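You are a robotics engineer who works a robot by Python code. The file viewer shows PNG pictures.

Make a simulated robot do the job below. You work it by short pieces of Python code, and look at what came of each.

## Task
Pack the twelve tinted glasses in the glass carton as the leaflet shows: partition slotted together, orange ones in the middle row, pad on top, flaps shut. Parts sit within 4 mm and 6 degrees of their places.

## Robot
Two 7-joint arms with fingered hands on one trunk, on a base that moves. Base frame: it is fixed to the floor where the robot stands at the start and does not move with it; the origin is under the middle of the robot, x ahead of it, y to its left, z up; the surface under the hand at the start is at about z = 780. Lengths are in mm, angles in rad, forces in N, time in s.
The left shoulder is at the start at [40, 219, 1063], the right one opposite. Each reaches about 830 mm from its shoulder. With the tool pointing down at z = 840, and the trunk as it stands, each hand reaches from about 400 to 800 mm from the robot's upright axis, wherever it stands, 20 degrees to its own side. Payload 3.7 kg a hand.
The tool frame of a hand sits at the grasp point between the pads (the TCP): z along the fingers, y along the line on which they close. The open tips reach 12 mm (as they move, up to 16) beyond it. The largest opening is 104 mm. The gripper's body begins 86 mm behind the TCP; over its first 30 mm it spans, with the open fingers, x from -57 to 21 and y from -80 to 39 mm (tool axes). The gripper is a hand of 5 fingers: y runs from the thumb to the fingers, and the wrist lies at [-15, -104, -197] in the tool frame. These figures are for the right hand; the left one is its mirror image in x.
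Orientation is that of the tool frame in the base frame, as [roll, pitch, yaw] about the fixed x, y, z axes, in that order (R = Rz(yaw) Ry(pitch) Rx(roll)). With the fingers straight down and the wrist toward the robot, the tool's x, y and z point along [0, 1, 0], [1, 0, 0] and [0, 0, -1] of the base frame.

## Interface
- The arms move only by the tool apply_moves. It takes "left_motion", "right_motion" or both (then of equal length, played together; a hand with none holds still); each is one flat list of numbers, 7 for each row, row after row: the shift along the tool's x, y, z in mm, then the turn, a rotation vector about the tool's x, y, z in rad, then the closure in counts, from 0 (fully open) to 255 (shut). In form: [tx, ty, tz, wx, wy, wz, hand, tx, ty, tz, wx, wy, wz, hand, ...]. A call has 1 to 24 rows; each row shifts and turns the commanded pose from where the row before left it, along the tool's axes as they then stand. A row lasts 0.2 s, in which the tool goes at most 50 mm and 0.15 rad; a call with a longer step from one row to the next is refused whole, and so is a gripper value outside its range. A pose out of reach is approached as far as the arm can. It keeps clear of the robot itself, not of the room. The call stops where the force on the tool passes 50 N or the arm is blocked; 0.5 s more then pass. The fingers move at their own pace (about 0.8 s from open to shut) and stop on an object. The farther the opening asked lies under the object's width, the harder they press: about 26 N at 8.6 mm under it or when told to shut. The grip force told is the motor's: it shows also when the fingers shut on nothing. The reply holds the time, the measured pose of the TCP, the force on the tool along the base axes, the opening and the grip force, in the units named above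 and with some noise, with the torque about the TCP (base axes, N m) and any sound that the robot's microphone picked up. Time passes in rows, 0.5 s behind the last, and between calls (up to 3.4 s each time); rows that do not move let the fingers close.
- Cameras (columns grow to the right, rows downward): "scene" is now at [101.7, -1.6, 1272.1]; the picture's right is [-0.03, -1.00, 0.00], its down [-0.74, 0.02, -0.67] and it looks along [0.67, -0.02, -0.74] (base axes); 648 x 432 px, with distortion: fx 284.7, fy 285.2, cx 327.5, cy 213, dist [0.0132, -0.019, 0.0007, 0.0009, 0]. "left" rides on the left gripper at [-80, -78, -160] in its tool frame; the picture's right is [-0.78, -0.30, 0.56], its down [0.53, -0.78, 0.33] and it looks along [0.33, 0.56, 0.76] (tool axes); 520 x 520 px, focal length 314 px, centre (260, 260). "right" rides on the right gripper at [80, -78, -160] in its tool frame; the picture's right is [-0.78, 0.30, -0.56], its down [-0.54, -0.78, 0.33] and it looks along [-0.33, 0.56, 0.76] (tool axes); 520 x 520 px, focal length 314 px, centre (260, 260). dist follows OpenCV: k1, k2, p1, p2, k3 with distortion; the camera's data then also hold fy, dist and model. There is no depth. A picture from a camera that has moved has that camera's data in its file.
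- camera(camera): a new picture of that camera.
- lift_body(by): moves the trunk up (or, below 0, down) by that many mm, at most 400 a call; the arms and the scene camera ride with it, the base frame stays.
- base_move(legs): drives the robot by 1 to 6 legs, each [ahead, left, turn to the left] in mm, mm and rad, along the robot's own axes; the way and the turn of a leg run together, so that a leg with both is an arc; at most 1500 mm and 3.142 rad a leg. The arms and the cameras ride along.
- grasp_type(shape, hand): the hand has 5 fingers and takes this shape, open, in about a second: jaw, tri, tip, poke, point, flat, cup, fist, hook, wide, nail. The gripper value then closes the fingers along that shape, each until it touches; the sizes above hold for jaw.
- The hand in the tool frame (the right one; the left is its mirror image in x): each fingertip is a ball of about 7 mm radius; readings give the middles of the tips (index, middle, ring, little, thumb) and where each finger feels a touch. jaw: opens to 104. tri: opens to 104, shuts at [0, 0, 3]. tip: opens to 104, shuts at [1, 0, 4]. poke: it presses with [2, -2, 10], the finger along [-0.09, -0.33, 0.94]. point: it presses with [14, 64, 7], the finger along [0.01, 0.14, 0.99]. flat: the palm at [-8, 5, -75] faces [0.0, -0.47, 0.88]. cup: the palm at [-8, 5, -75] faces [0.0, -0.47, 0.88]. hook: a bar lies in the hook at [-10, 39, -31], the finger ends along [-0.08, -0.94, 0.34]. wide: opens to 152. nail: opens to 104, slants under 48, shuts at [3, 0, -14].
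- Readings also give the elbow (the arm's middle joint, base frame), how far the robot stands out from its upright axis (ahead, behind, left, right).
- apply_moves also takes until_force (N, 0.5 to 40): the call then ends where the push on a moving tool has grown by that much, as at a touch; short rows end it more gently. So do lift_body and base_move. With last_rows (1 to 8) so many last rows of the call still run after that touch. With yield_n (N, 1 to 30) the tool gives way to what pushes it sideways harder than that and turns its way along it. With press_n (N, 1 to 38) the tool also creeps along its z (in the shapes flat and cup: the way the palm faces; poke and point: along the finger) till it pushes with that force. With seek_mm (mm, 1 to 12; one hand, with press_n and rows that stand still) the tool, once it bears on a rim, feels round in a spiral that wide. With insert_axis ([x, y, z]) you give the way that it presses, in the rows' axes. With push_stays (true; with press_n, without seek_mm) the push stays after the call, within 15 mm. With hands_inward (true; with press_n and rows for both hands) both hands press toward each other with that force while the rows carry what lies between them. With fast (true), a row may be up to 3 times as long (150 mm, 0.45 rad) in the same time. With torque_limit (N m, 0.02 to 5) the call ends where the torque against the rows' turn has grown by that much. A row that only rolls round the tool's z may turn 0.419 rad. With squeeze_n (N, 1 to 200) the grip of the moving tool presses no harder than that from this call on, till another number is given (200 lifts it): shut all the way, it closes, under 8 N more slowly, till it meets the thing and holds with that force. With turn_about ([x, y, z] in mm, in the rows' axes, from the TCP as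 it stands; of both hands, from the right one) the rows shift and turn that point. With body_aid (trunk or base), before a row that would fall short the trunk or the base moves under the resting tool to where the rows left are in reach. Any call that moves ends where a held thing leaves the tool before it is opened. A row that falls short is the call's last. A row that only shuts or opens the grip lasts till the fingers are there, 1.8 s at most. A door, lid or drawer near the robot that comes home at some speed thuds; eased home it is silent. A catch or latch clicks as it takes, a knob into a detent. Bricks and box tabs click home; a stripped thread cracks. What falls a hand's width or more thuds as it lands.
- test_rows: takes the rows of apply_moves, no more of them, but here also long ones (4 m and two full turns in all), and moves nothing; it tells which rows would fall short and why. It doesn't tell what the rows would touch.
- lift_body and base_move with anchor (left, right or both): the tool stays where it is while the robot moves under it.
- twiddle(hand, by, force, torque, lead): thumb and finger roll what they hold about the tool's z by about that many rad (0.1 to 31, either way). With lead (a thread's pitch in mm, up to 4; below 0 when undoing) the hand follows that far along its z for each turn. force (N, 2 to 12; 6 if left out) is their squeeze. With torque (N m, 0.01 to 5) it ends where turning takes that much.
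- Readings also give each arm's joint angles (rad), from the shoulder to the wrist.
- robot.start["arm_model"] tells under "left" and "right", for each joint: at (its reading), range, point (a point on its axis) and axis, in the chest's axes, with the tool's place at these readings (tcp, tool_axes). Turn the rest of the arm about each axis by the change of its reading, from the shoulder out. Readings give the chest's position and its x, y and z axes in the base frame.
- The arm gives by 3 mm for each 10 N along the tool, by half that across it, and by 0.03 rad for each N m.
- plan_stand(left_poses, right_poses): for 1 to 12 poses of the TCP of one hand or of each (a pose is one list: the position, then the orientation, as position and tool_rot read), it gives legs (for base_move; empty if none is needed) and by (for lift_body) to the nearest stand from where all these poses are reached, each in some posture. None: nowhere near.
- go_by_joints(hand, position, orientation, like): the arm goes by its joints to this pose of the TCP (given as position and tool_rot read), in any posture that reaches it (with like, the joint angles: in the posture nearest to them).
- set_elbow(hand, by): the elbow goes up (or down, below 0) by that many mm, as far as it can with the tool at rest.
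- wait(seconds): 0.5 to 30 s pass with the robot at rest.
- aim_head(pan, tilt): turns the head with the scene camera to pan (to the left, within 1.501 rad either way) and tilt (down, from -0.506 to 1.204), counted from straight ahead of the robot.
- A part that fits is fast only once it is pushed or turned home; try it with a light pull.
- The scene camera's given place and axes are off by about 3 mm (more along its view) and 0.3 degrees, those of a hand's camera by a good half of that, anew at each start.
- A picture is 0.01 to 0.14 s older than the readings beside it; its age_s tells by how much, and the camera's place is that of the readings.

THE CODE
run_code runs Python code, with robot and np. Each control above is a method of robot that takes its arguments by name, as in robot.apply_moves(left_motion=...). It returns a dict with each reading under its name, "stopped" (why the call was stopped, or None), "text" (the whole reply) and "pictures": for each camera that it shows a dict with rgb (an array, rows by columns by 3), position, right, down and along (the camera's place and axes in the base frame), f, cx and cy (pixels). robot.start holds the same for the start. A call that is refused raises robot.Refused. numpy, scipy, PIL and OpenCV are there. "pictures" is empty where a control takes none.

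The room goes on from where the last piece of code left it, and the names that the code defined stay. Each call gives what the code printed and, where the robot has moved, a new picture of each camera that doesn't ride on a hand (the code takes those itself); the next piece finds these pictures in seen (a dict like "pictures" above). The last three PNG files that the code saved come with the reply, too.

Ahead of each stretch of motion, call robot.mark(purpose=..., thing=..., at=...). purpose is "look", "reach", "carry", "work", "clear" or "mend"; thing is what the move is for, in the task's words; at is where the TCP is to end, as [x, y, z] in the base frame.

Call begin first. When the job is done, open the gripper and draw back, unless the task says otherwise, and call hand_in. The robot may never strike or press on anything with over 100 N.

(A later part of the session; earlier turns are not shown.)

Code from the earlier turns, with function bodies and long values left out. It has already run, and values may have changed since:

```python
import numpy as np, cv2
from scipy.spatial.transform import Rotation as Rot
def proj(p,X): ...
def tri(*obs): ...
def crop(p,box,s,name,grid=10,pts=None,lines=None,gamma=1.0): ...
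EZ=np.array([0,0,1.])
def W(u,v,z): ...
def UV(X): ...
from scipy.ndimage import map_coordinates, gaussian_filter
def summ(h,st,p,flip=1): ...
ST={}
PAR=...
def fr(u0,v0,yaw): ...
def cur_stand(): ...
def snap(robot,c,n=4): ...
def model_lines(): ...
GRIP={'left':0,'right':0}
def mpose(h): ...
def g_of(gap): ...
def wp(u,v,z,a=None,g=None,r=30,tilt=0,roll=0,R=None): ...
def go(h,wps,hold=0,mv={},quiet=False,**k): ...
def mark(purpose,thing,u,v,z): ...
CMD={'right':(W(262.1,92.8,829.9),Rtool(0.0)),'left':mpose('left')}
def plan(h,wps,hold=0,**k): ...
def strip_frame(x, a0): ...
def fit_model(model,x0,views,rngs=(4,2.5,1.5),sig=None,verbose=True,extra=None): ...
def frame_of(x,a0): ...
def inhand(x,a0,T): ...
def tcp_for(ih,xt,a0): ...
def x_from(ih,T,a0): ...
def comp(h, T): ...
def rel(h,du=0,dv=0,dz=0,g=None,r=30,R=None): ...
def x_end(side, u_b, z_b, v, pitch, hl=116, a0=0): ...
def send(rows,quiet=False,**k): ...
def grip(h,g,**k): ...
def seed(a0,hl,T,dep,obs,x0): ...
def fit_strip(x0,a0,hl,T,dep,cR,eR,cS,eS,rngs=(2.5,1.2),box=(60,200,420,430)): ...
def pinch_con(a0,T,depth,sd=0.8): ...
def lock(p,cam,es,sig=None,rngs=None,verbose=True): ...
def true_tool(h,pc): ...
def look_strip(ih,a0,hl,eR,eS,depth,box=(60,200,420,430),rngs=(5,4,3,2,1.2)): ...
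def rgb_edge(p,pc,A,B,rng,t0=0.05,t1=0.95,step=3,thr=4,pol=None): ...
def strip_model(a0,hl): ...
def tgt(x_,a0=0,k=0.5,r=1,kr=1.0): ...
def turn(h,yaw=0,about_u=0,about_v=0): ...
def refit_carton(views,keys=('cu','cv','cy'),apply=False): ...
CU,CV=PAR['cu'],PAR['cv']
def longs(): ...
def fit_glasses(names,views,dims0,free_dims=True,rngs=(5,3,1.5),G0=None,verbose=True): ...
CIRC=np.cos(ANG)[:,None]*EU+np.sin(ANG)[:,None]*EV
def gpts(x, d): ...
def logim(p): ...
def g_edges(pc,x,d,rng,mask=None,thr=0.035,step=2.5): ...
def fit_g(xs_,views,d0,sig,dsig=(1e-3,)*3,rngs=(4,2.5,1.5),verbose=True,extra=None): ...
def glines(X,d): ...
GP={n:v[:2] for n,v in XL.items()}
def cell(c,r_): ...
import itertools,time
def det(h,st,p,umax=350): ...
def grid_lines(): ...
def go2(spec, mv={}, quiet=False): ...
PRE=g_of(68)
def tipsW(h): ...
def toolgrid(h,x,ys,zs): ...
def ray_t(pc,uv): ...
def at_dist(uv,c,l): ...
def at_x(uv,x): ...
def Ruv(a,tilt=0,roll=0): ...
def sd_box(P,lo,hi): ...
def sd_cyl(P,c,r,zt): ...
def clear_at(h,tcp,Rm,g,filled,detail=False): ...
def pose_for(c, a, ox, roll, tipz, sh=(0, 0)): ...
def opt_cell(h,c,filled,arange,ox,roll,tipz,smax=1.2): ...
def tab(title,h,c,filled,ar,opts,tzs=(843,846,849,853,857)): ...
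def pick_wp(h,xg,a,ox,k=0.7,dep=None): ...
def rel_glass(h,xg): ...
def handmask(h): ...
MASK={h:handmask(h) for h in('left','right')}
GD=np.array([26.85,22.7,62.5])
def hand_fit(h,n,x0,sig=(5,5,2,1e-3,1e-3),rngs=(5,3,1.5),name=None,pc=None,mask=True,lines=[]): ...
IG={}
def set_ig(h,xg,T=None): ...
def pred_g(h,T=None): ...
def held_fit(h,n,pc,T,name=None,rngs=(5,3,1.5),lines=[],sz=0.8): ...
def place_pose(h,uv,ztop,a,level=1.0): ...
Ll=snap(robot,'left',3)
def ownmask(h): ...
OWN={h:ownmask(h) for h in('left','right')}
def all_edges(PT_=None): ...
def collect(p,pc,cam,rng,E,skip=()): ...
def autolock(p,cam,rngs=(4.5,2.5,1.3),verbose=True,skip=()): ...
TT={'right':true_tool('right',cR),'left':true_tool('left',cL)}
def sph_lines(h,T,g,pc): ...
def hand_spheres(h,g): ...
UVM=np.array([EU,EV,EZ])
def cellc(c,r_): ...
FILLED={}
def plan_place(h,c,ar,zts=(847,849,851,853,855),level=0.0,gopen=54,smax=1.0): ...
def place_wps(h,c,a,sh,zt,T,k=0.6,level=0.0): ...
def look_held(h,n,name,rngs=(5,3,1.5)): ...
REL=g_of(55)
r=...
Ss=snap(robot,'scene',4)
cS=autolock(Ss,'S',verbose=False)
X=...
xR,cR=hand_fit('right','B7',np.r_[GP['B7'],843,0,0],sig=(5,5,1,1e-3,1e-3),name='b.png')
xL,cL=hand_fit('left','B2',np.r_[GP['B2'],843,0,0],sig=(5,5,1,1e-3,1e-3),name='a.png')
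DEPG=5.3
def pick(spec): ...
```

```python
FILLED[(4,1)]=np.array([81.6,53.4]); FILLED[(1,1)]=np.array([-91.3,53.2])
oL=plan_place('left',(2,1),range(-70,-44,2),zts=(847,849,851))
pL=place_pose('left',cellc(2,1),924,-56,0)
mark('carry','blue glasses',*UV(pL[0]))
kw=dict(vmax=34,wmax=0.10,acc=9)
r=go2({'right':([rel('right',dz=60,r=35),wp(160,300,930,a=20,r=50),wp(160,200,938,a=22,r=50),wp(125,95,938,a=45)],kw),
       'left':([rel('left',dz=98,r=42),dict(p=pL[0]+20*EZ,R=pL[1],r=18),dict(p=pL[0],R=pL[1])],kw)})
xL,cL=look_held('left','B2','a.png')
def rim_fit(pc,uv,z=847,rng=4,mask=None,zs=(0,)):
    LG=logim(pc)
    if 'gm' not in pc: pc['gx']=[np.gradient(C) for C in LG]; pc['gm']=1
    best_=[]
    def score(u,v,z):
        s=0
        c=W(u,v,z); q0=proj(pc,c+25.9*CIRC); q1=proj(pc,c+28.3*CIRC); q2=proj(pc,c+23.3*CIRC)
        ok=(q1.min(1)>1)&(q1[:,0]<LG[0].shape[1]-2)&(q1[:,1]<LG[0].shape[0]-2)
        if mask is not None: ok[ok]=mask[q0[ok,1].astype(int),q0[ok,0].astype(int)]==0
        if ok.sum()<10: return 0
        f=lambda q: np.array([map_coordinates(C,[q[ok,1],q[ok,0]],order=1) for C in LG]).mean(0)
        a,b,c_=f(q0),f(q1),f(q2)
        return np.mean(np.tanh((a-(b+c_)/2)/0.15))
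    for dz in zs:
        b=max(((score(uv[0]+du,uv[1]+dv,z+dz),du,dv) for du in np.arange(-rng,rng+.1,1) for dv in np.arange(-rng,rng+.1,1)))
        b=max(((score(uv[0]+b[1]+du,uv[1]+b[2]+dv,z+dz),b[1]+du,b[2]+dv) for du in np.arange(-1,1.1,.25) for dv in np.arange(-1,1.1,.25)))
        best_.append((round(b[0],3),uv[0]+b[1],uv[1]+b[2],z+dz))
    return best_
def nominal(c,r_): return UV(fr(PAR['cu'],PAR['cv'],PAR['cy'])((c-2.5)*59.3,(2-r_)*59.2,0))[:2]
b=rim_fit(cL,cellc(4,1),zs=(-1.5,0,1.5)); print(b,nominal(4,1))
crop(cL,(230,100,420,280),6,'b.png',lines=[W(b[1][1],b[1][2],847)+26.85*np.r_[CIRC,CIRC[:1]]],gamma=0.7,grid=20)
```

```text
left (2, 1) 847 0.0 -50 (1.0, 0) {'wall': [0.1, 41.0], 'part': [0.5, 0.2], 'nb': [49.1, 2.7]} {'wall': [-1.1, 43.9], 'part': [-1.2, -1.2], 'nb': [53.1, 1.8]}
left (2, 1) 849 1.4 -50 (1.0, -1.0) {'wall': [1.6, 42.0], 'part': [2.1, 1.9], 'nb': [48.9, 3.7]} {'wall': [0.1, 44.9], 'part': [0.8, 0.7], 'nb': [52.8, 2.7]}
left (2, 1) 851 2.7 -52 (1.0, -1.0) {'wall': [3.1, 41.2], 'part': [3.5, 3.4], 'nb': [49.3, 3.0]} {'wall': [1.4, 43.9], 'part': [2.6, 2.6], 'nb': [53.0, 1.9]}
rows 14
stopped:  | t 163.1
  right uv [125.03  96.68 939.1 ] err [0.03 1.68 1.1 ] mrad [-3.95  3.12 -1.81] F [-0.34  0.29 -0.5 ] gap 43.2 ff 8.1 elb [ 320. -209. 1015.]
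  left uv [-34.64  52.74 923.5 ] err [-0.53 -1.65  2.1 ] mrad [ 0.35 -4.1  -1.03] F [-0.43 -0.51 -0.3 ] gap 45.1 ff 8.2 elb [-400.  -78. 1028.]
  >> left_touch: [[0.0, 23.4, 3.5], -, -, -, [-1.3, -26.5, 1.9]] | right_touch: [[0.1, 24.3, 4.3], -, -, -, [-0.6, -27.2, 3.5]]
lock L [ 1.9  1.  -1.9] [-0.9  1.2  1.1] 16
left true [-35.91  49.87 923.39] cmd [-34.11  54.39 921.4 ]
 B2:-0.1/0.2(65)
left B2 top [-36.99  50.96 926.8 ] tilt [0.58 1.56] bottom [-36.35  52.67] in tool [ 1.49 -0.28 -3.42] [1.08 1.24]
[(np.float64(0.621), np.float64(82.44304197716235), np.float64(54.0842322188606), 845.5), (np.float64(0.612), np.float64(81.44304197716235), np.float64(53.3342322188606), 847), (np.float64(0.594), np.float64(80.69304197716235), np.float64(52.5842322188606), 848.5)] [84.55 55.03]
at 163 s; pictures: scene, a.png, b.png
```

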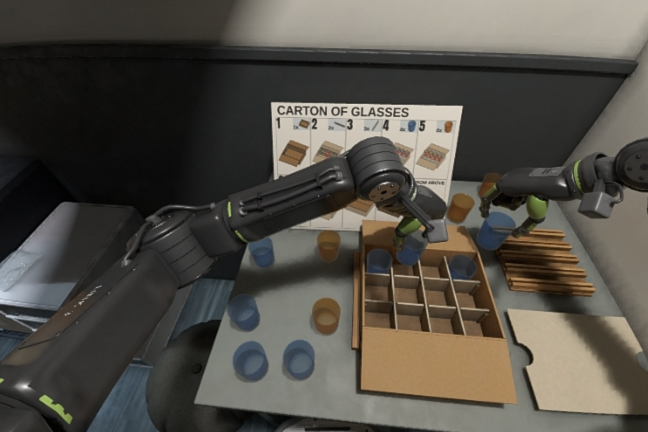

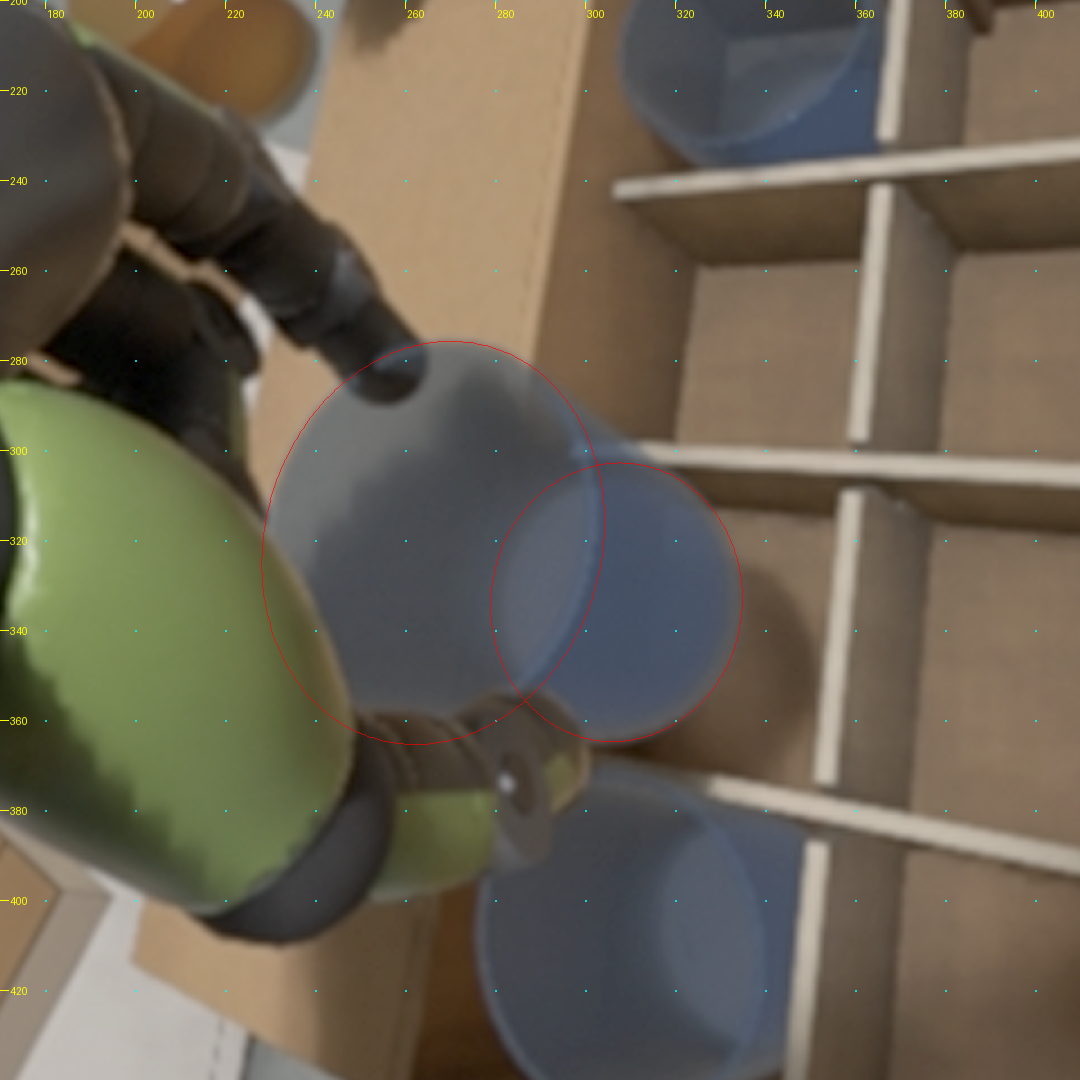

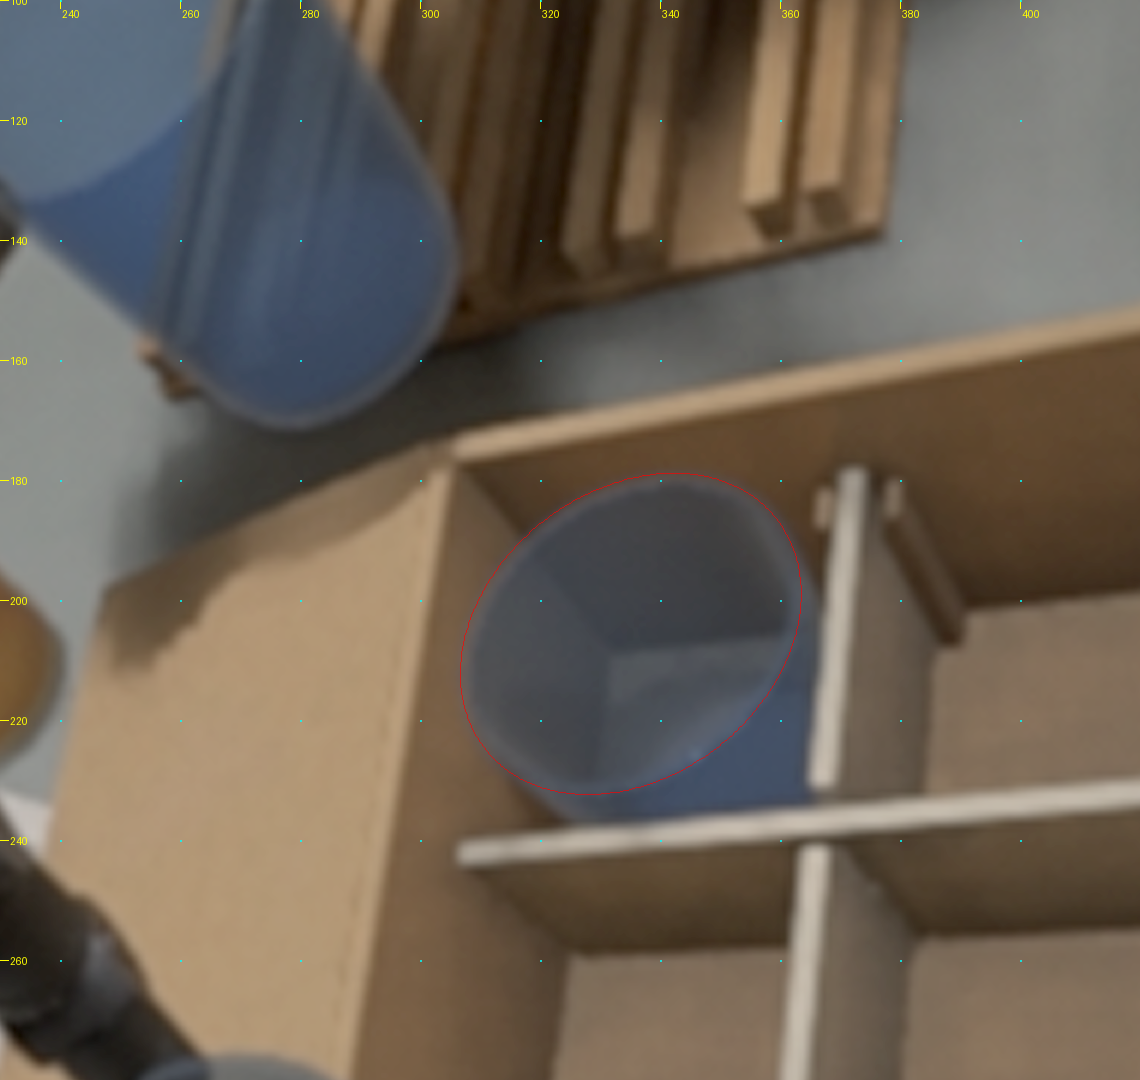

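```python
cR=autolock(snap(robot,'right',3),'R',verbose=False)
zs=(-2,-1,0,1,2)
for nm,pc,h in(('L',cL,'left'),('R',cR,'right')):
    for c in((4,1),(1,1)):
        print(nm,c,[np.round(v,2).tolist() for v in rim_fit(pc,cellc(*c),zs=zs,mask=OWN[h])],nominal(*c))
crop(cR,(0,0,520,520),2.3,'b.png',lines=[W(*FILLED[c],847)+26.85*np.r_[CIRC,CIRC[:1]] for c in FILLED],gamma=0.7,grid=40)
oL=plan_place('left',(2,1),range(-70,-44,2),zts=(849,851))
```

```text
lock R [-1.9  0.2 -1.6] [1.  2.1 0.6] 14
L (4, 1) [[0.62, 82.69, 54.33, 845.0], [0.62, 82.19, 53.83, 846.0], [0.61, 81.44, 53.33, 847.0], [0.6, 80.94, 52.83, 848.0], [0.58, 80.44, 52.33, 849.0]] [84.55 55.03]
L (1, 1) [[0.69, -90.39, 54.24, 845.0], [0.7, -90.39, 53.99, 846.0], [0.7, -90.14, 53.49, 847.0], [0.7, -90.14, 53.24, 848.0], [0.69, -89.89, 52.74, 849.0]] [-93.35  54.68]
R (4, 1) [[0.22, 78.94, 54.08, 845.0], [0.21, 78.94, 53.83, 846.0], [0.2, 78.94, 53.08, 847.0], [0.2, 78.94, 52.33, 848.0], [0.18, 79.19, 52.08, 849.0]] [84.55 55.03]
R (1, 1) [[0.6, -93.64, 53.49, 845.0], [0.59, -92.89, 53.24, 846.0], [0.56, -91.89, 52.99, 847.0], [0.53, -91.14, 52.74, 848.0], [0.49, -90.14, 52.74, 849.0]] [-93.35  54.68]
left (2, 1) 849 1.0 -50 (0, -1.0) {'wall': [1.9, 42.5], 'part': [1.5, 1.1], 'nb': [48.6, 3.7]} {'wall': [0.5, 45.4], 'part': [-0.0, -0.1], 'nb': [52.6, 2.9]}
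left (2, 1) 851 2.5 -52 (0, -1.0) {'wall': [3.4, 41.7], 'part': [2.9, 2.6], 'nb': [49.0, 3.0]} {'wall': [1.9, 44.5], 'part': [1.8, 1.8], 'nb': [52.8, 2.0]}
at 163 s; pictures: b.png
```

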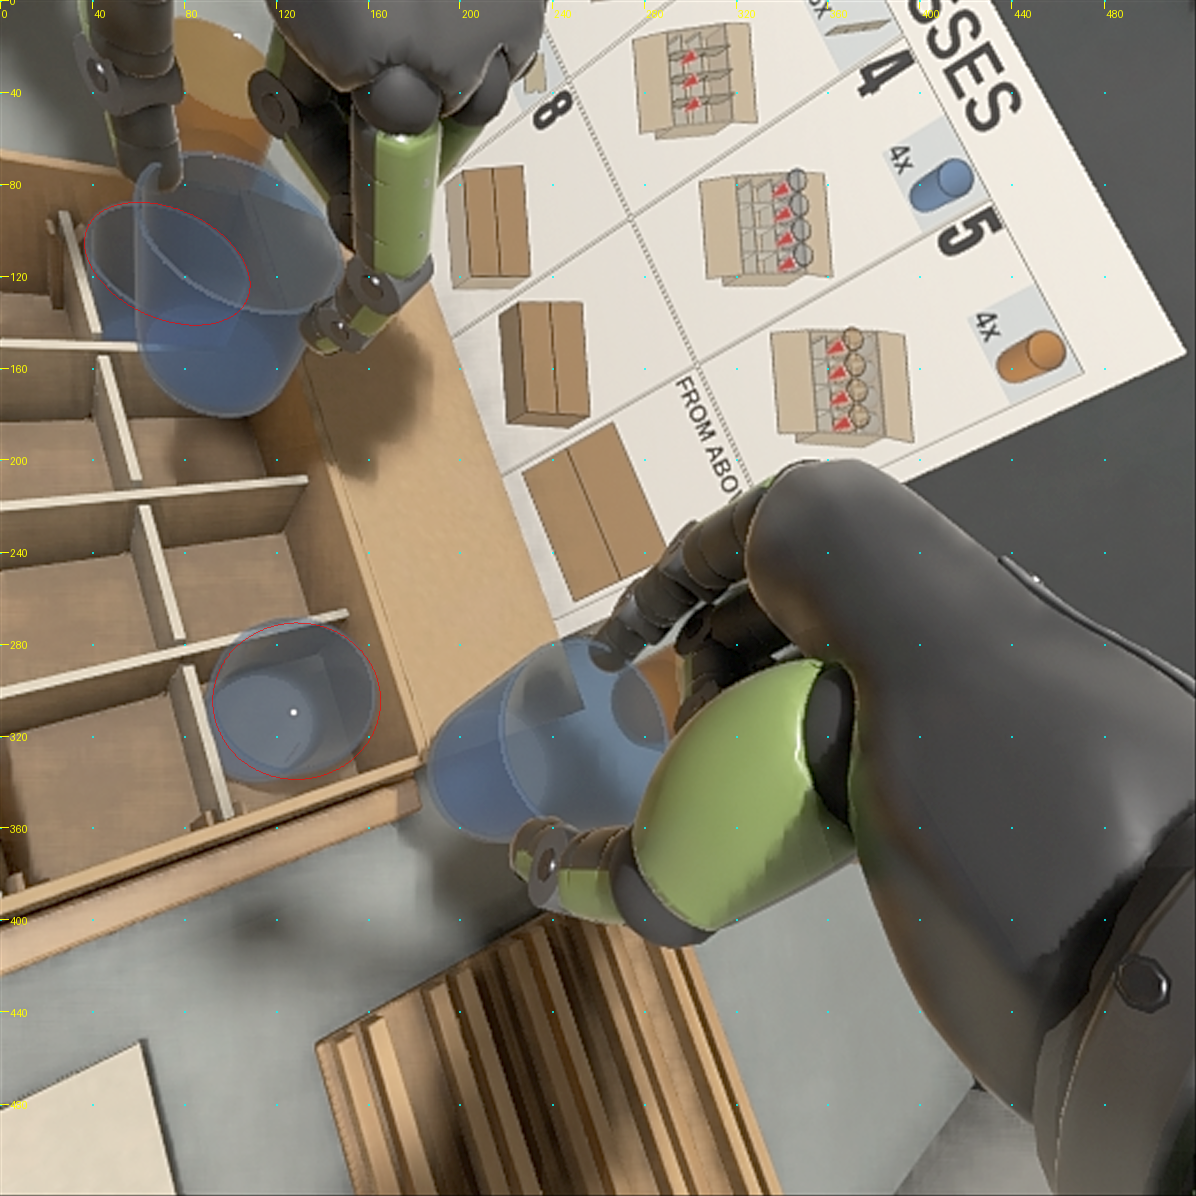

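```python
def ring(uv,z,r): return W(uv[0],uv[1],z)+r*np.r_[CIRC,CIRC[:1]]
uv=(80.3,52.3)
crop(cR,(80,255,190,365),10,'a.png',lines=[ring(uv,848.7,26.85),ring(uv,787.5,22.8)]+grid_lines()+model_lines(),gamma=0.8,grid=20)
crop(cR,(80,255,190,365),10,'b.png',gamma=0.8,grid=200)
uv=(-90.1,52.8)
crop(cL,(255,350,375,470),9,'c.png',lines=[ring(uv,848.7,26.85),ring(uv,787.5,22.8)]+grid_lines()+model_lines(),gamma=0.7,grid=20)
```

```text
at 163 s; pictures: a.png, b.png, c.png
```

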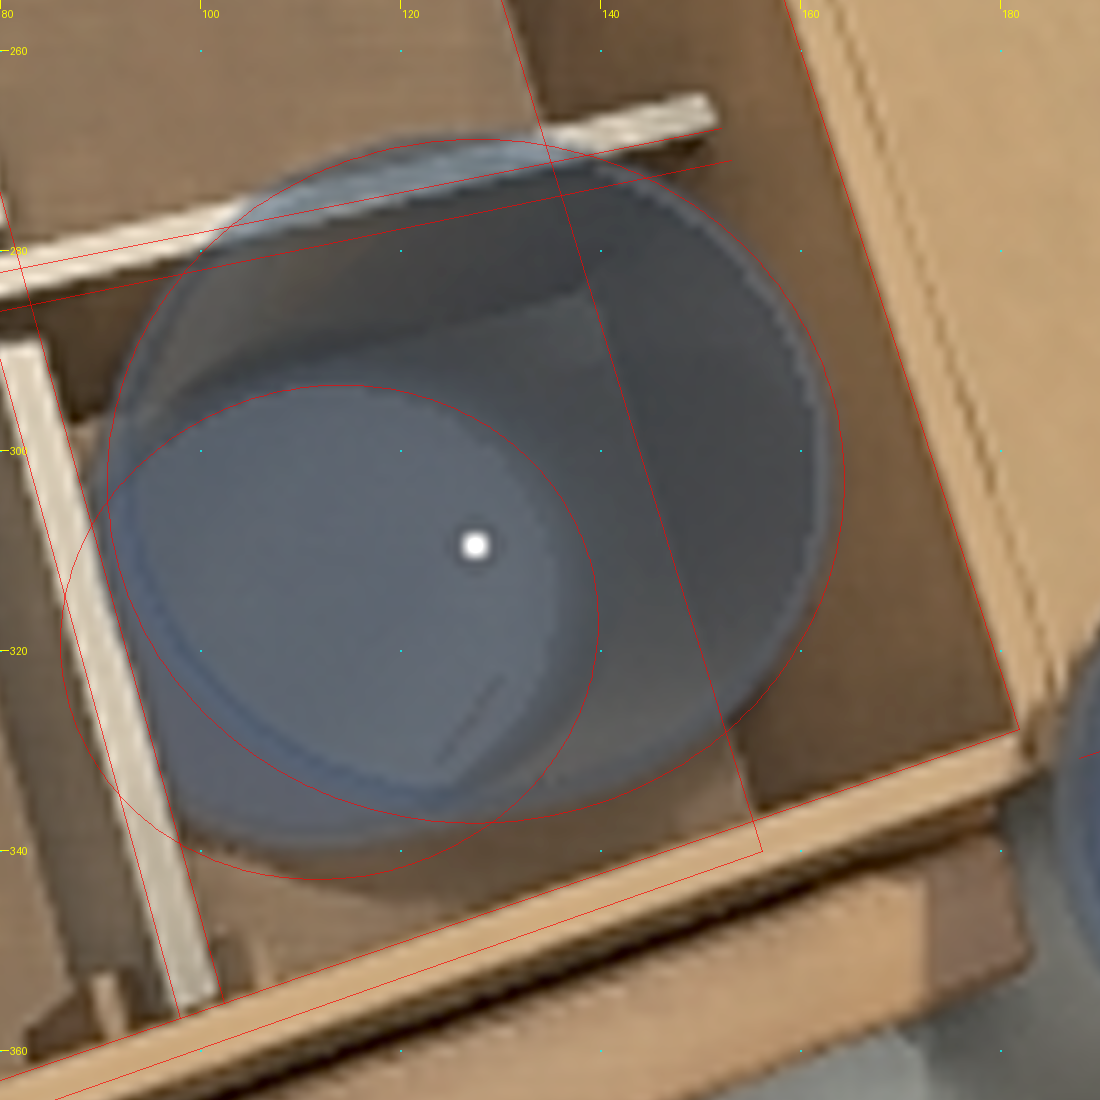

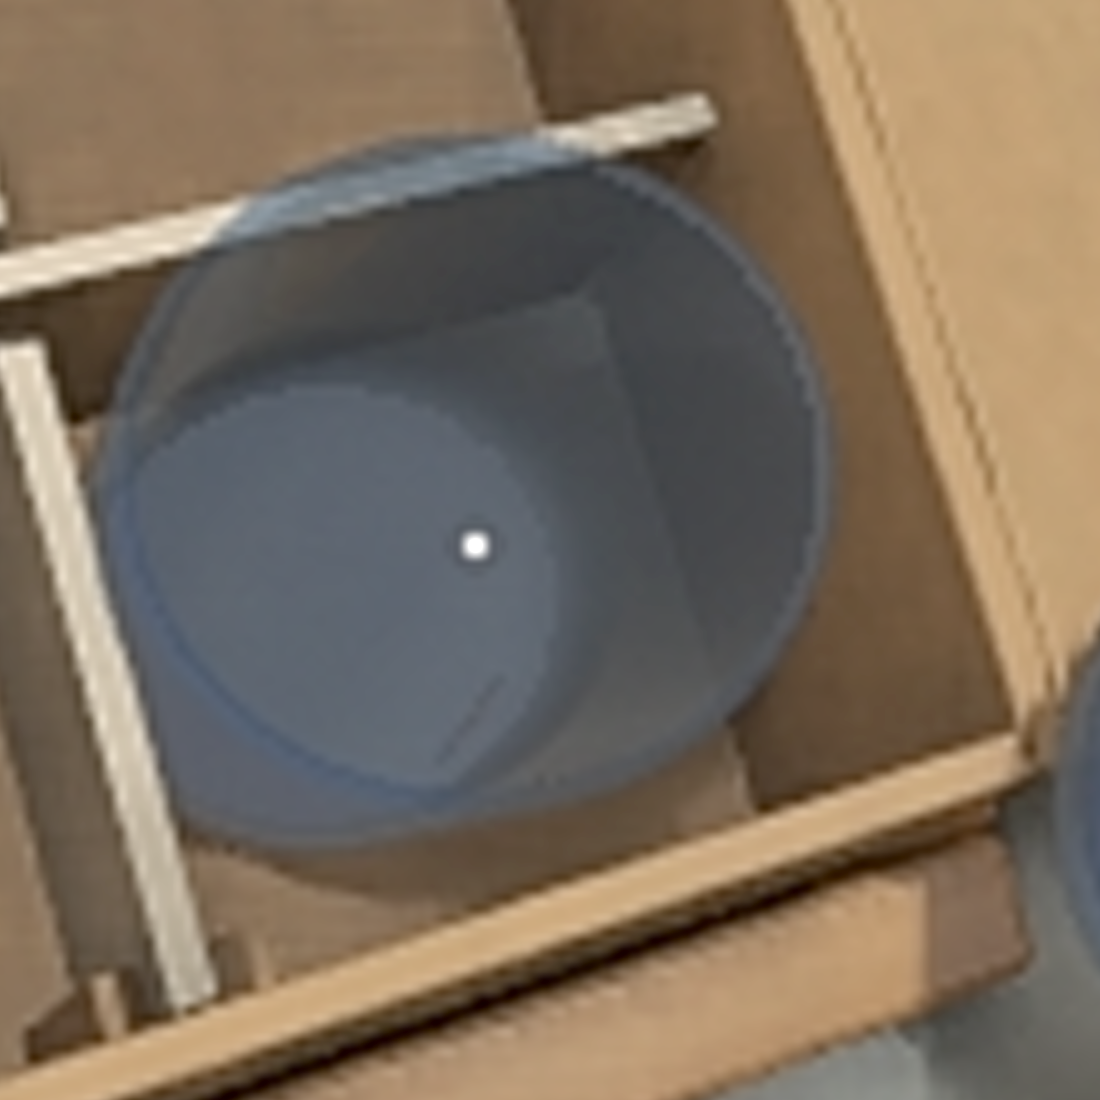

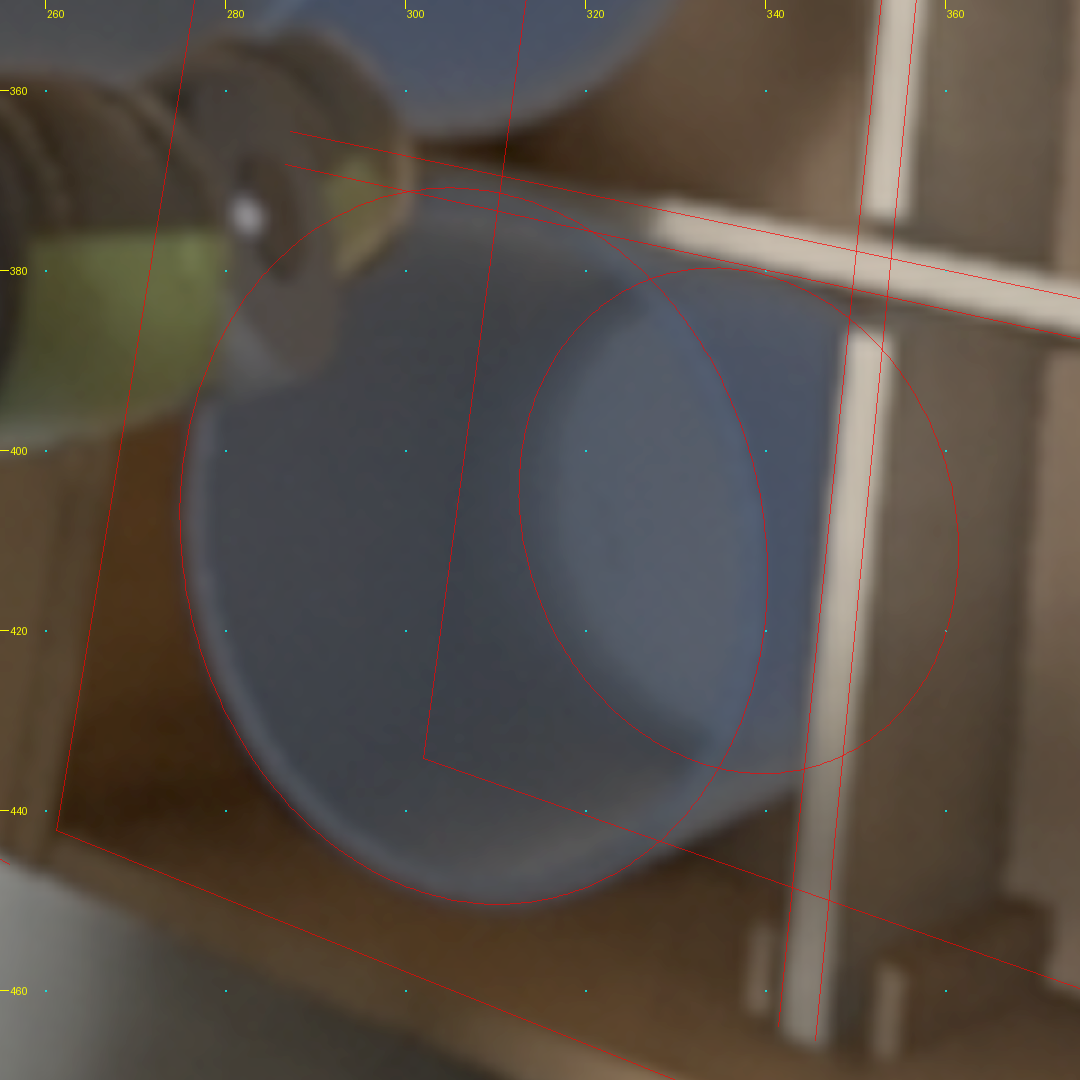

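```python
ZS=848.6
def clear_at(h,tcp,Rm,g,filled,detail=False):
    S=hand_spheres(h,g); P=tcp+S[...,:3]@Rm.T; P=P-np.array([CU,CV,0]); r=S[...,3]; a,b=116.8,87.5; D={}
    D['wall']=np.min([sd_box(P,lo,hi) for lo,hi in(((-200,b,0),(200,b+60,854.4)),((-200,-b-60,0),(200,-b,854.4)),((a,-200,0),(a+4,200,854.2)),((-a-4,-200,0),(-a,200,854.2)))],0)-r
    D['part']=np.min([sd_box(P,(-200,v-1.5,0),(200,v+1.5,834.8)) for v in(-29.6,29.6)]+[sd_box(P,(u-1.5,-200,0),(u+1.5,200,834.8)) for u in(-59.3,0,59.3)],0)-r
    if len(filled): D['nb']=np.min([sd_cyl(P,np.array(c,float)-np.array([CU,CV]),26.85,ZS) for c in filled],0)-r
    if detail: return {k:v.min(1).round(1).tolist() for k,v in D.items()}
    return min(v.min() for v in D.values())
def fix_opt(h,cur,goal,nb,ar,oxs,dep=4):
    b=(-99,)
    for a in ar:
        Rm=Ruv(a)
        for ox in oxs:
            ch=2*np.sqrt(34.35**2-ox**2)-15
            for oy in(-1,0,1):
                t=np.r_[cur,ZS-dep+3.5]+ox*Rm[:,0]+(1+oy)*Rm[:,1]; t2=t+np.r_[np.array(goal)-cur,0.5]-oy*Rm[:,1]
                v=(clear_at(h,t,Rm,ch+4,nb+[cur]),clear_at(h,t2,Rm,ch-7,nb),clear_at(h,t2,Rm,ch+3,nb)+1)
                if min(v)>b[0]: b=(round(min(v),1),a,ox,oy,np.round(v,1),clear_at(h,t,Rm,ch+4,nb,True))
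    print(h,cur,b); return b
c4=np.array([79.2,51.8]); c1=np.array([-90.1,52.8])
fix_opt('right',c4,nominal(4,1)-[0.8,0.8],[],range(30,60,2),(5,6,7,8,9,10))
fix_opt('right',c4,nominal(4,1)-[0.8,0.8],[nominal(3,1)-[2,0.5]],range(20,60,2),(4,5,6,7,8,9,10,11))
fix_opt('left',c1,nominal(1,1)+[0.8,-0.8],[],range(-60,-30,2),(-5,-6,-7,-8,-9,-10))
fix_opt('left',c1,nominal(1,1)+[0.8,-0.8],[nominal(2,1)+[1,-0.5]],range(-60,-20,2),(-4,-5,-6,-7,-8,-9,-10,-11))
st=cur_stand(); print(summ('left',st,(78,48,848,-135),1),'|',summ('left',st,(25,55,848,-56),1),'|',summ('right',st,(-34,55,848,56),-1))
```

```text
right [79.2 51.8] (np.float64(1.9), 42, 10, 0, array([1.9, 2.8, 2.3]), {'wall': [3.8, 5.1], 'part': [3.7, 3.4]})
right [79.2 51.8] (np.float64(-0.9), 40, 7, -1, array([-0.9,  0.6, -0.6]), {'wall': [1.1, 3.1], 'part': [2.5, 3.4], 'nb': [-0.9, 47.7]})
left [-90.1  52.8] (np.float64(1.9), -42, -10, 0, array([1.9, 2.8, 2. ]), {'wall': [2.8, 2.9], 'part': [2.8, 3.0]})
left [-90.1  52.8] (np.float64(-0.2), -38, -9, -1, array([-0.2,  1.4,  0.1]), {'wall': [0.6, 3.9], 'part': [2.3, 3.6], 'nb': [-0.2, 46.1]})
far | psi 18..138 best 78 m0.28j2 elb u -353..-279 z 931..1221 | psi -6..123 best 36 m0.45j4 elb u 33..310 z 852..1221
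at 163 s; pictures: none, as the robot has not moved
```

```python
def plan_place(h,c,ar,zts=(849.5,851.5,853.5),level=0.0,gopen=57,smax=0.8,nb=None):
    g=ST[h+'_finger_gap']; nb=[np.array(v) for v in FILLED.values()] if nb is None else nb; out={}
    for zt in zts:
        b=(-99,)
        for a in ar:
            for sh in itertools.product((-smax,0,smax),repeat=2):
                p,R_=place_pose(h,nominal(*c)+sh,zt,a,level); t=UV(p); Rm=UVM@R_
                v=min(clear_at(h,t,Rm,g,nb),clear_at(h,t,Rm,gopen,nb)+1.5)-0.2*np.abs(sh).sum()
                if v>b[0]: b=(round(v,1),a,sh,clear_at(h,t,Rm,g,nb,True),clear_at(h,t,Rm,gopen,nb,True))
        print(h,c,zt,*b); out[zt]=b
    return out
xR=held_fit('right','B7',cR,true_tool('right',cR))
print('G'); plan_place('left',(2,1),range(-70,-40,2),nb=[c1,c4]); plan_place('right',(3,1),range(40,70,2),nb=[nominal(2,1),c4])
print('K'); plan_place('right',(2,1),range(40,70,2),nb=[c1,c4]); _=plan_place('left',(3,1),range(-70,-40,2),nb=[nominal(2,1),nominal(4,1)-1])
```

```text
B7:-0.1/0.3(73)
right B7 top [125.68  94.65 939.89] tilt [0.13 0.53] bottom [125.82  95.23] in tool [-0.67 -0.57 -0.42] [-0.69  0.2 ]
G
left (2, 1) 849.5 1.2 -50 (0, -0.8) {'wall': [1.9, 42.4], 'part': [1.7, 1.7], 'nb': [47.7, 2.3]} {'wall': [-0.1, 45.2], 'part': [0.3, 0.3], 'nb': [50.4, 1.3]}
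left (2, 1) 851.5 2.0 -52 (0.8, -0.8) {'wall': [3.4, 41.6], 'part': [2.9, 3.5], 'nb': [48.9, 2.3]} {'wall': [1.2, 45.2], 'part': [2.3, 2.3], 'nb': [49.2, 0.9]}
left (2, 1) 853.5 2.4 -52 (0.8, -0.8) {'wall': [3.9, 41.6], 'part': [4.8, 5.3], 'nb': [48.9, 2.8]} {'wall': [1.5, 45.2], 'part': [4.3, 4.3], 'nb': [49.7, 1.2]}
right (3, 1) 849.5 0.5 50 (-0.8, -0.8) {'wall': [2.1, 40.9], 'part': [4.3, 5.0], 'nb': [3.9, 0.9]} {'wall': [-0.6, 45.3], 'part': [3.3, 3.3], 'nb': [2.4, -0.6]}
right (3, 1) 851.5 0.8 50 (-0.8, -0.8) {'wall': [2.6, 40.9], 'part': [6.2, 6.8], 'nb': [4.6, 1.3]} {'wall': [-0.3, 45.3], 'part': [5.3, 5.3], 'nb': [2.8, -0.3]}
right (3, 1) 853.5 1.0 50 (-0.8, -0.8) {'wall': [3.2, 40.9], 'part': [8.1, 8.6], 'nb': [5.2, 1.9]} {'wall': [-0.1, 45.3], 'part': [7.3, 7.3], 'nb': [3.2, -0.0]}
K
right (2, 1) 849.5 1.8 52 (0.8, -0.8) {'wall': [3.2, 40.2], 'part': [4.8, 4.0], 'nb': [2.5, 47.2]} {'wall': [0.6, 44.4], 'part': [3.3, 3.3], 'nb': [1.0, 48.0]}
right (2, 1) 851.5 2.1 52 (0, -0.8) {'wall': [3.7, 40.2], 'part': [6.3, 6.2], 'nb': [2.5, 46.4]} {'wall': [0.8, 44.4], 'part': [5.3, 5.3], 'nb': [0.8, 49.3]}
right (2, 1) 853.5 2.5 54 (0.8, 0) {'wall': [4.3, 38.6], 'part': [8.2, 7.7], 'nb': [3.3, 47.5]} {'wall': [1.3, 42.6], 'part': [7.3, 7.3], 'nb': [1.2, 47.8]}
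left (3, 1) 849.5 1.3 -52 (0, 0) {'wall': [2.1, 40.7], 'part': [1.4, 1.3], 'nb': [1.8, 4.4]} {'wall': [0.1, 44.3], 'part': [0.3, 0.3], 'nb': [0.6, 3.0]}
left (3, 1) 851.5 2.3 -52 (-0.8, -0.8) {'wall': [3.3, 41.5], 'part': [3.5, 2.9], 'nb': [2.7, 4.6]} {'wall': [1.1, 45.1], 'part': [2.3, 2.3], 'nb': [1.2, 3.3]}
left (3, 1) 853.5 2.5 -52 (-0.8, -0.8) {'wall': [3.7, 41.5], 'part': [5.3, 4.8], 'nb': [3.3, 5.1]} {'wall': [1.3, 45.1], 'part': [4.3, 4.3], 'nb': [1.6, 3.7]}
at 163 s; pictures: none, as the robot has not moved
```

```python
FILLED[(4,1)]=c4; FILLED[(1,1)]=c1
pR=place_pose('right',nominal(2,1),924,52,1)
mark('carry','blue glass',*UV(pR[0]))
kw=dict(vmax=34,wmax=0.10,acc=9)
r=go2({'right':([dict(p=pR[0]+14*EZ,R=pR[1],r=14),dict(p=pR[0],R=pR[1])],kw,1),'left':([wp(-175,25,938,a=-54)],kw)})
xR,cR=look_held('right','B7','b.png')
print(rim_fit(cR,c1,z=ZS,mask=OWN['right']),rim_fit(cR,c4,z=ZS,mask=OWN['right']))
```

```text
rows 10
stopped:  | t 165.5
  right uv [-34.05  54.35 924.9 ] err [ 0.86 -0.26  1.32] mrad [-2.73  4.46  2.01] F [ 0.17  0.27 -0.2 ] gap 43.2 ff 7.9 elb [ 262. -151.  973.]
  left uv [-174.7    22.81  939.  ] err [ 0.3  -2.19  1.  ] mrad [-1.16 -0.11 -4.94] F [-0.03  0.32  0.1 ] gap 45.1 ff 7.3 elb [-525. -119. 1026.]
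  >> left_touch: [[0.2, 23.7, 2.3], -, -, -, [-0.7, -26.0, 2.0]] | right_touch: [[-0.7, 23.6, 5.0], -, -, -, [-1.4, -27.7, 3.7]]
lock R [-2.5 -1.  -0.1] [-2.3  0.5 -0.5] 15
right true [-35.15  52.32 923.97] cmd [-34.91  54.61 923.58]
 B7:-0.0/0.2(74)
right B7 top [-34.73  52.47 925.61] tilt [-0.26  0.54] bottom [-35.01  53.06] in tool [-0.35 -0.25 -1.64] [-1.16  0.72]
[(np.float64(0.428), np.float64(-90.85), np.float64(52.55), 848.6)] [(np.float64(0.83), np.float64(80.7), np.float64(52.3), 848.6)]
at 166 s; pictures: scene, b.png
```

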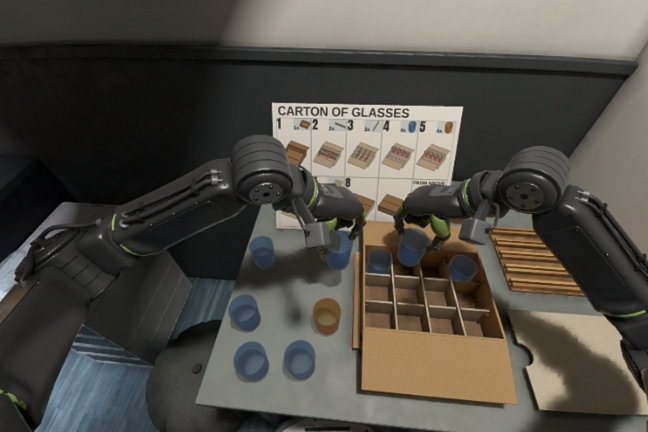

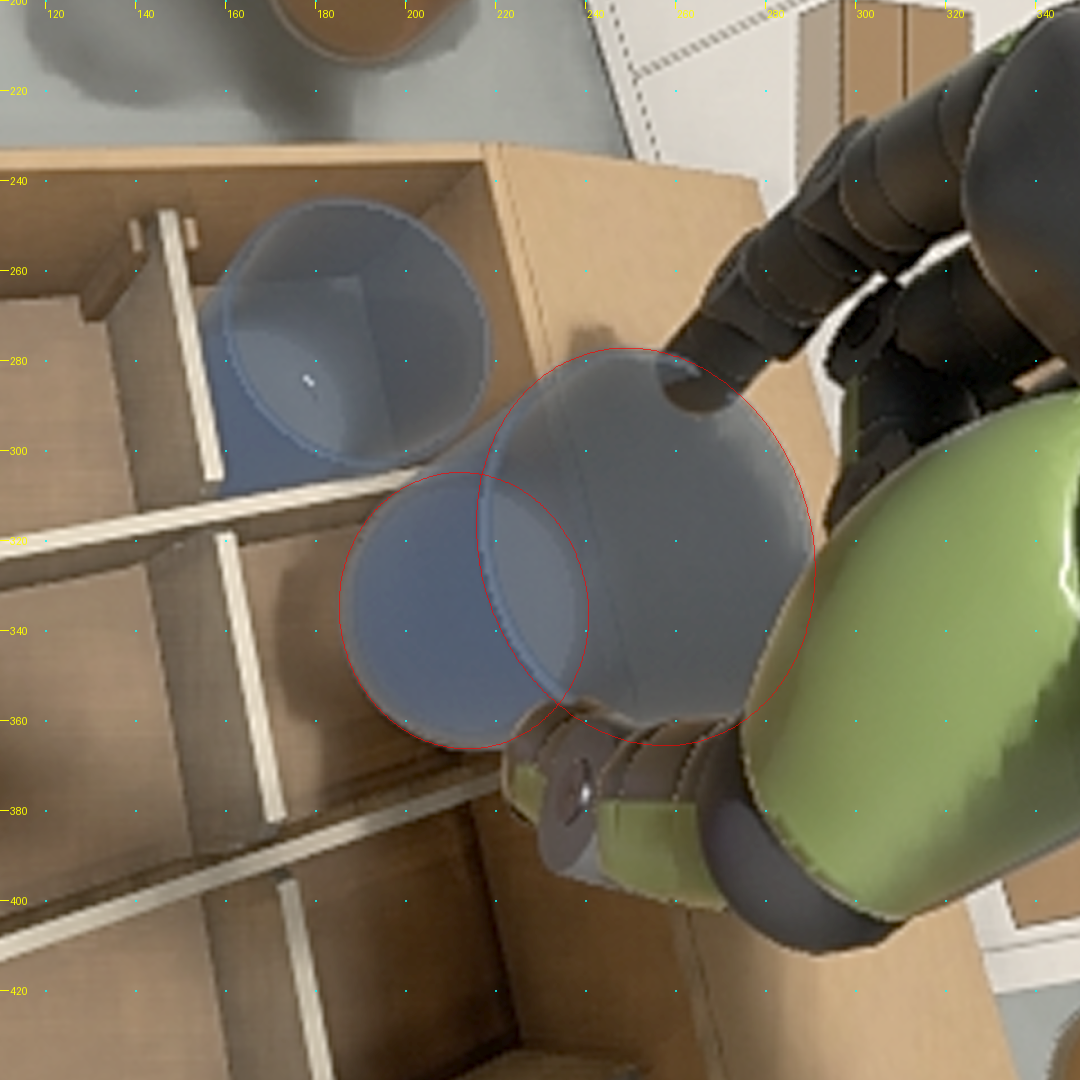

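```python
def place_wps(h,goal,a,zt,T,k=0.6,level=0.6,first=True):
    # the glass's bottom is to end at goal
    p1,R1=place_pose(h,goal,zt,a,level); ax=R1@IG[h][1]; hor=ax/-ax[2]+EZ; p1=p1-hor*50
    off=k*(CMD[h][0]-T[0]); dR=Rot.from_matrix(T[1].T@CMD[h][1]).as_rotvec(); R1=R1@Rot.from_rotvec(k*dR).as_matrix()
    z0=UV(T[0]+T[1]@IG[h][0])[2]; p1=p1+off
    return [dict(p=p1+(z0-zt)*(0.85 if first else 0.7)*EZ,R=R1,r=4 if first else 1),dict(p=p1,R=R1)]
def look_in(h,name=None):
    cam=h[0].upper(); pc=autolock(snap(robot,h,3),cam,verbose=False); T=TT[h]=true_tool(h,pc); x=pred_g(h,T)
    b=rim_fit(pc,x[:2],z=x[2],rng=3,mask=MASK[h])[0]
    print(h,'true',UV(T[0]),'cmd',UV(CMD[h][0]),'glass',x,'rim',np.round(b,2))
    if b[0]>0.2 and np.hypot(b[1]-x[0],b[2]-x[1])<2.5: x[:2]=(x[:2]+np.array(b[1:3]))/2; set_ig(h,x,T)
    if name: crop(pc,(110,200,350,440) if h=='right' else (170,200,410,440),4.5,name,lines=glines({'a':x},GD)[:1],gamma=0.7,grid=20)
    return x,pc
goal=nominal(2,1)+[0.6,-0.4]
mark('carry','blue glass',*goal,848)
r=go('right',place_wps('right',goal,52,859,TT['right'],k=0.8),mv=dict(until_force=2.5),vmax=5,acc=3,vend=3,wmax=0.03)
xR,cR=look_in('right','b.png'); print(goal)
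```

```text
stopped:  | t 168.9
  right uv [-31.77  53.6  857.7 ] err [ 1.96 -2.01  0.65] mrad [-2.    1.68  1.81] F [ 0.32  0.03 -0.2 ] gap 43.2 ff 8.5 elb [ 261. -178.  955.]
  >> left_touch: [[0.2, 23.4, 3.0], -, -, -, [-1.6, -25.9, 2.5]] | right_touch: [[-0.6, 24.5, 3.9], -, -, -, [-0.6, -27.1, 2.7]]
lock R [-2.  -1.5 -0.4] [-1.2  1.9 -0.4] 13
right true [-33.24  52.13 857.61] cmd [-33.72  55.61 857.05] glass [-32.83  52.27 859.25   0.14   0.65] rim [  0.46 -33.33  52.52 859.25]
[-33.45  54.4 ]
at 169 s; pictures: scene, b.png
```

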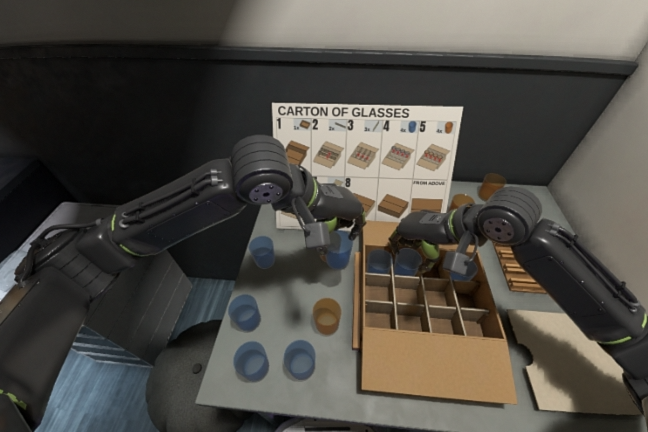

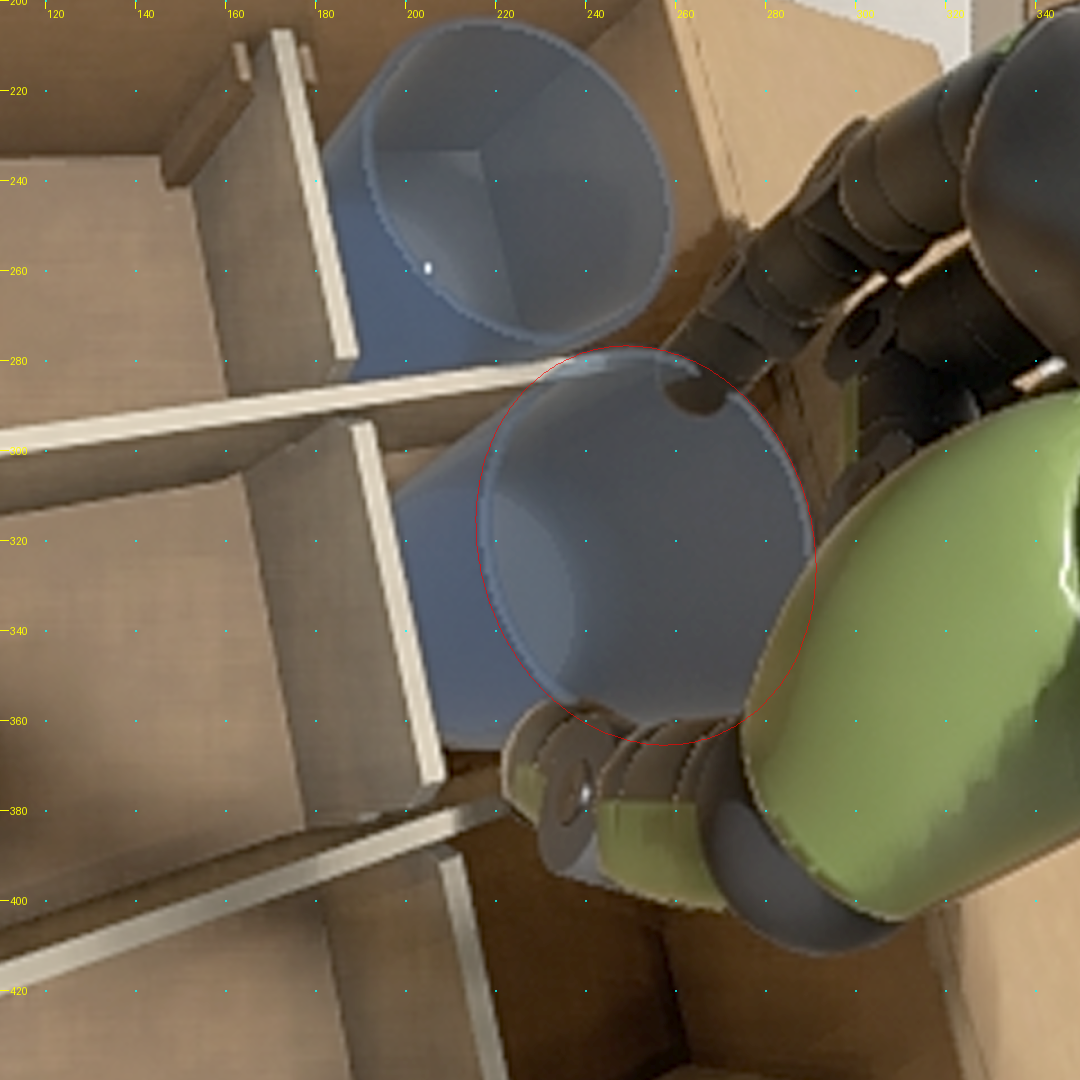

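```python
r=go('right',place_wps('right',goal,52,848.8,TT['right'],k=1,level=0,first=False),mv=dict(until_force=2),vmax=3.5,acc=3,vend=1.5,wmax=0.03)
xR,cR=look_in('right','b.png'); print(goal)
```

```text
stopped:  | t 170.3
  right uv [-33.63  55.69 847.1 ] err [ 0.59 -0.75  0.5 ] mrad [-2.   -1.69  0.81] F [-0.8  -0.32 -0.1 ] gap 43.2 ff 7.6 elb [ 259. -188.  946.]
  >> left_touch: [[0.4, 23.4, 2.6], -, -, -, [-0.9, -25.4, 1.7]] | right_touch: [[0.5, 24.3, 4.4], -, -, -, [-0.9, -27.3, 2.8]]
lock R [-2.7 -1.1 -1.7] [-2.   1.4 -0.4] 13
right true [-34.45  52.76 847.33] cmd [-34.22  56.44 846.6 ] glass [-34.3   53.   848.98   0.37   1.33] rim [  0.41 -34.55  53.5  848.98]
[-33.45  54.4 ]
at 170 s; pictures: scene, b.png
```

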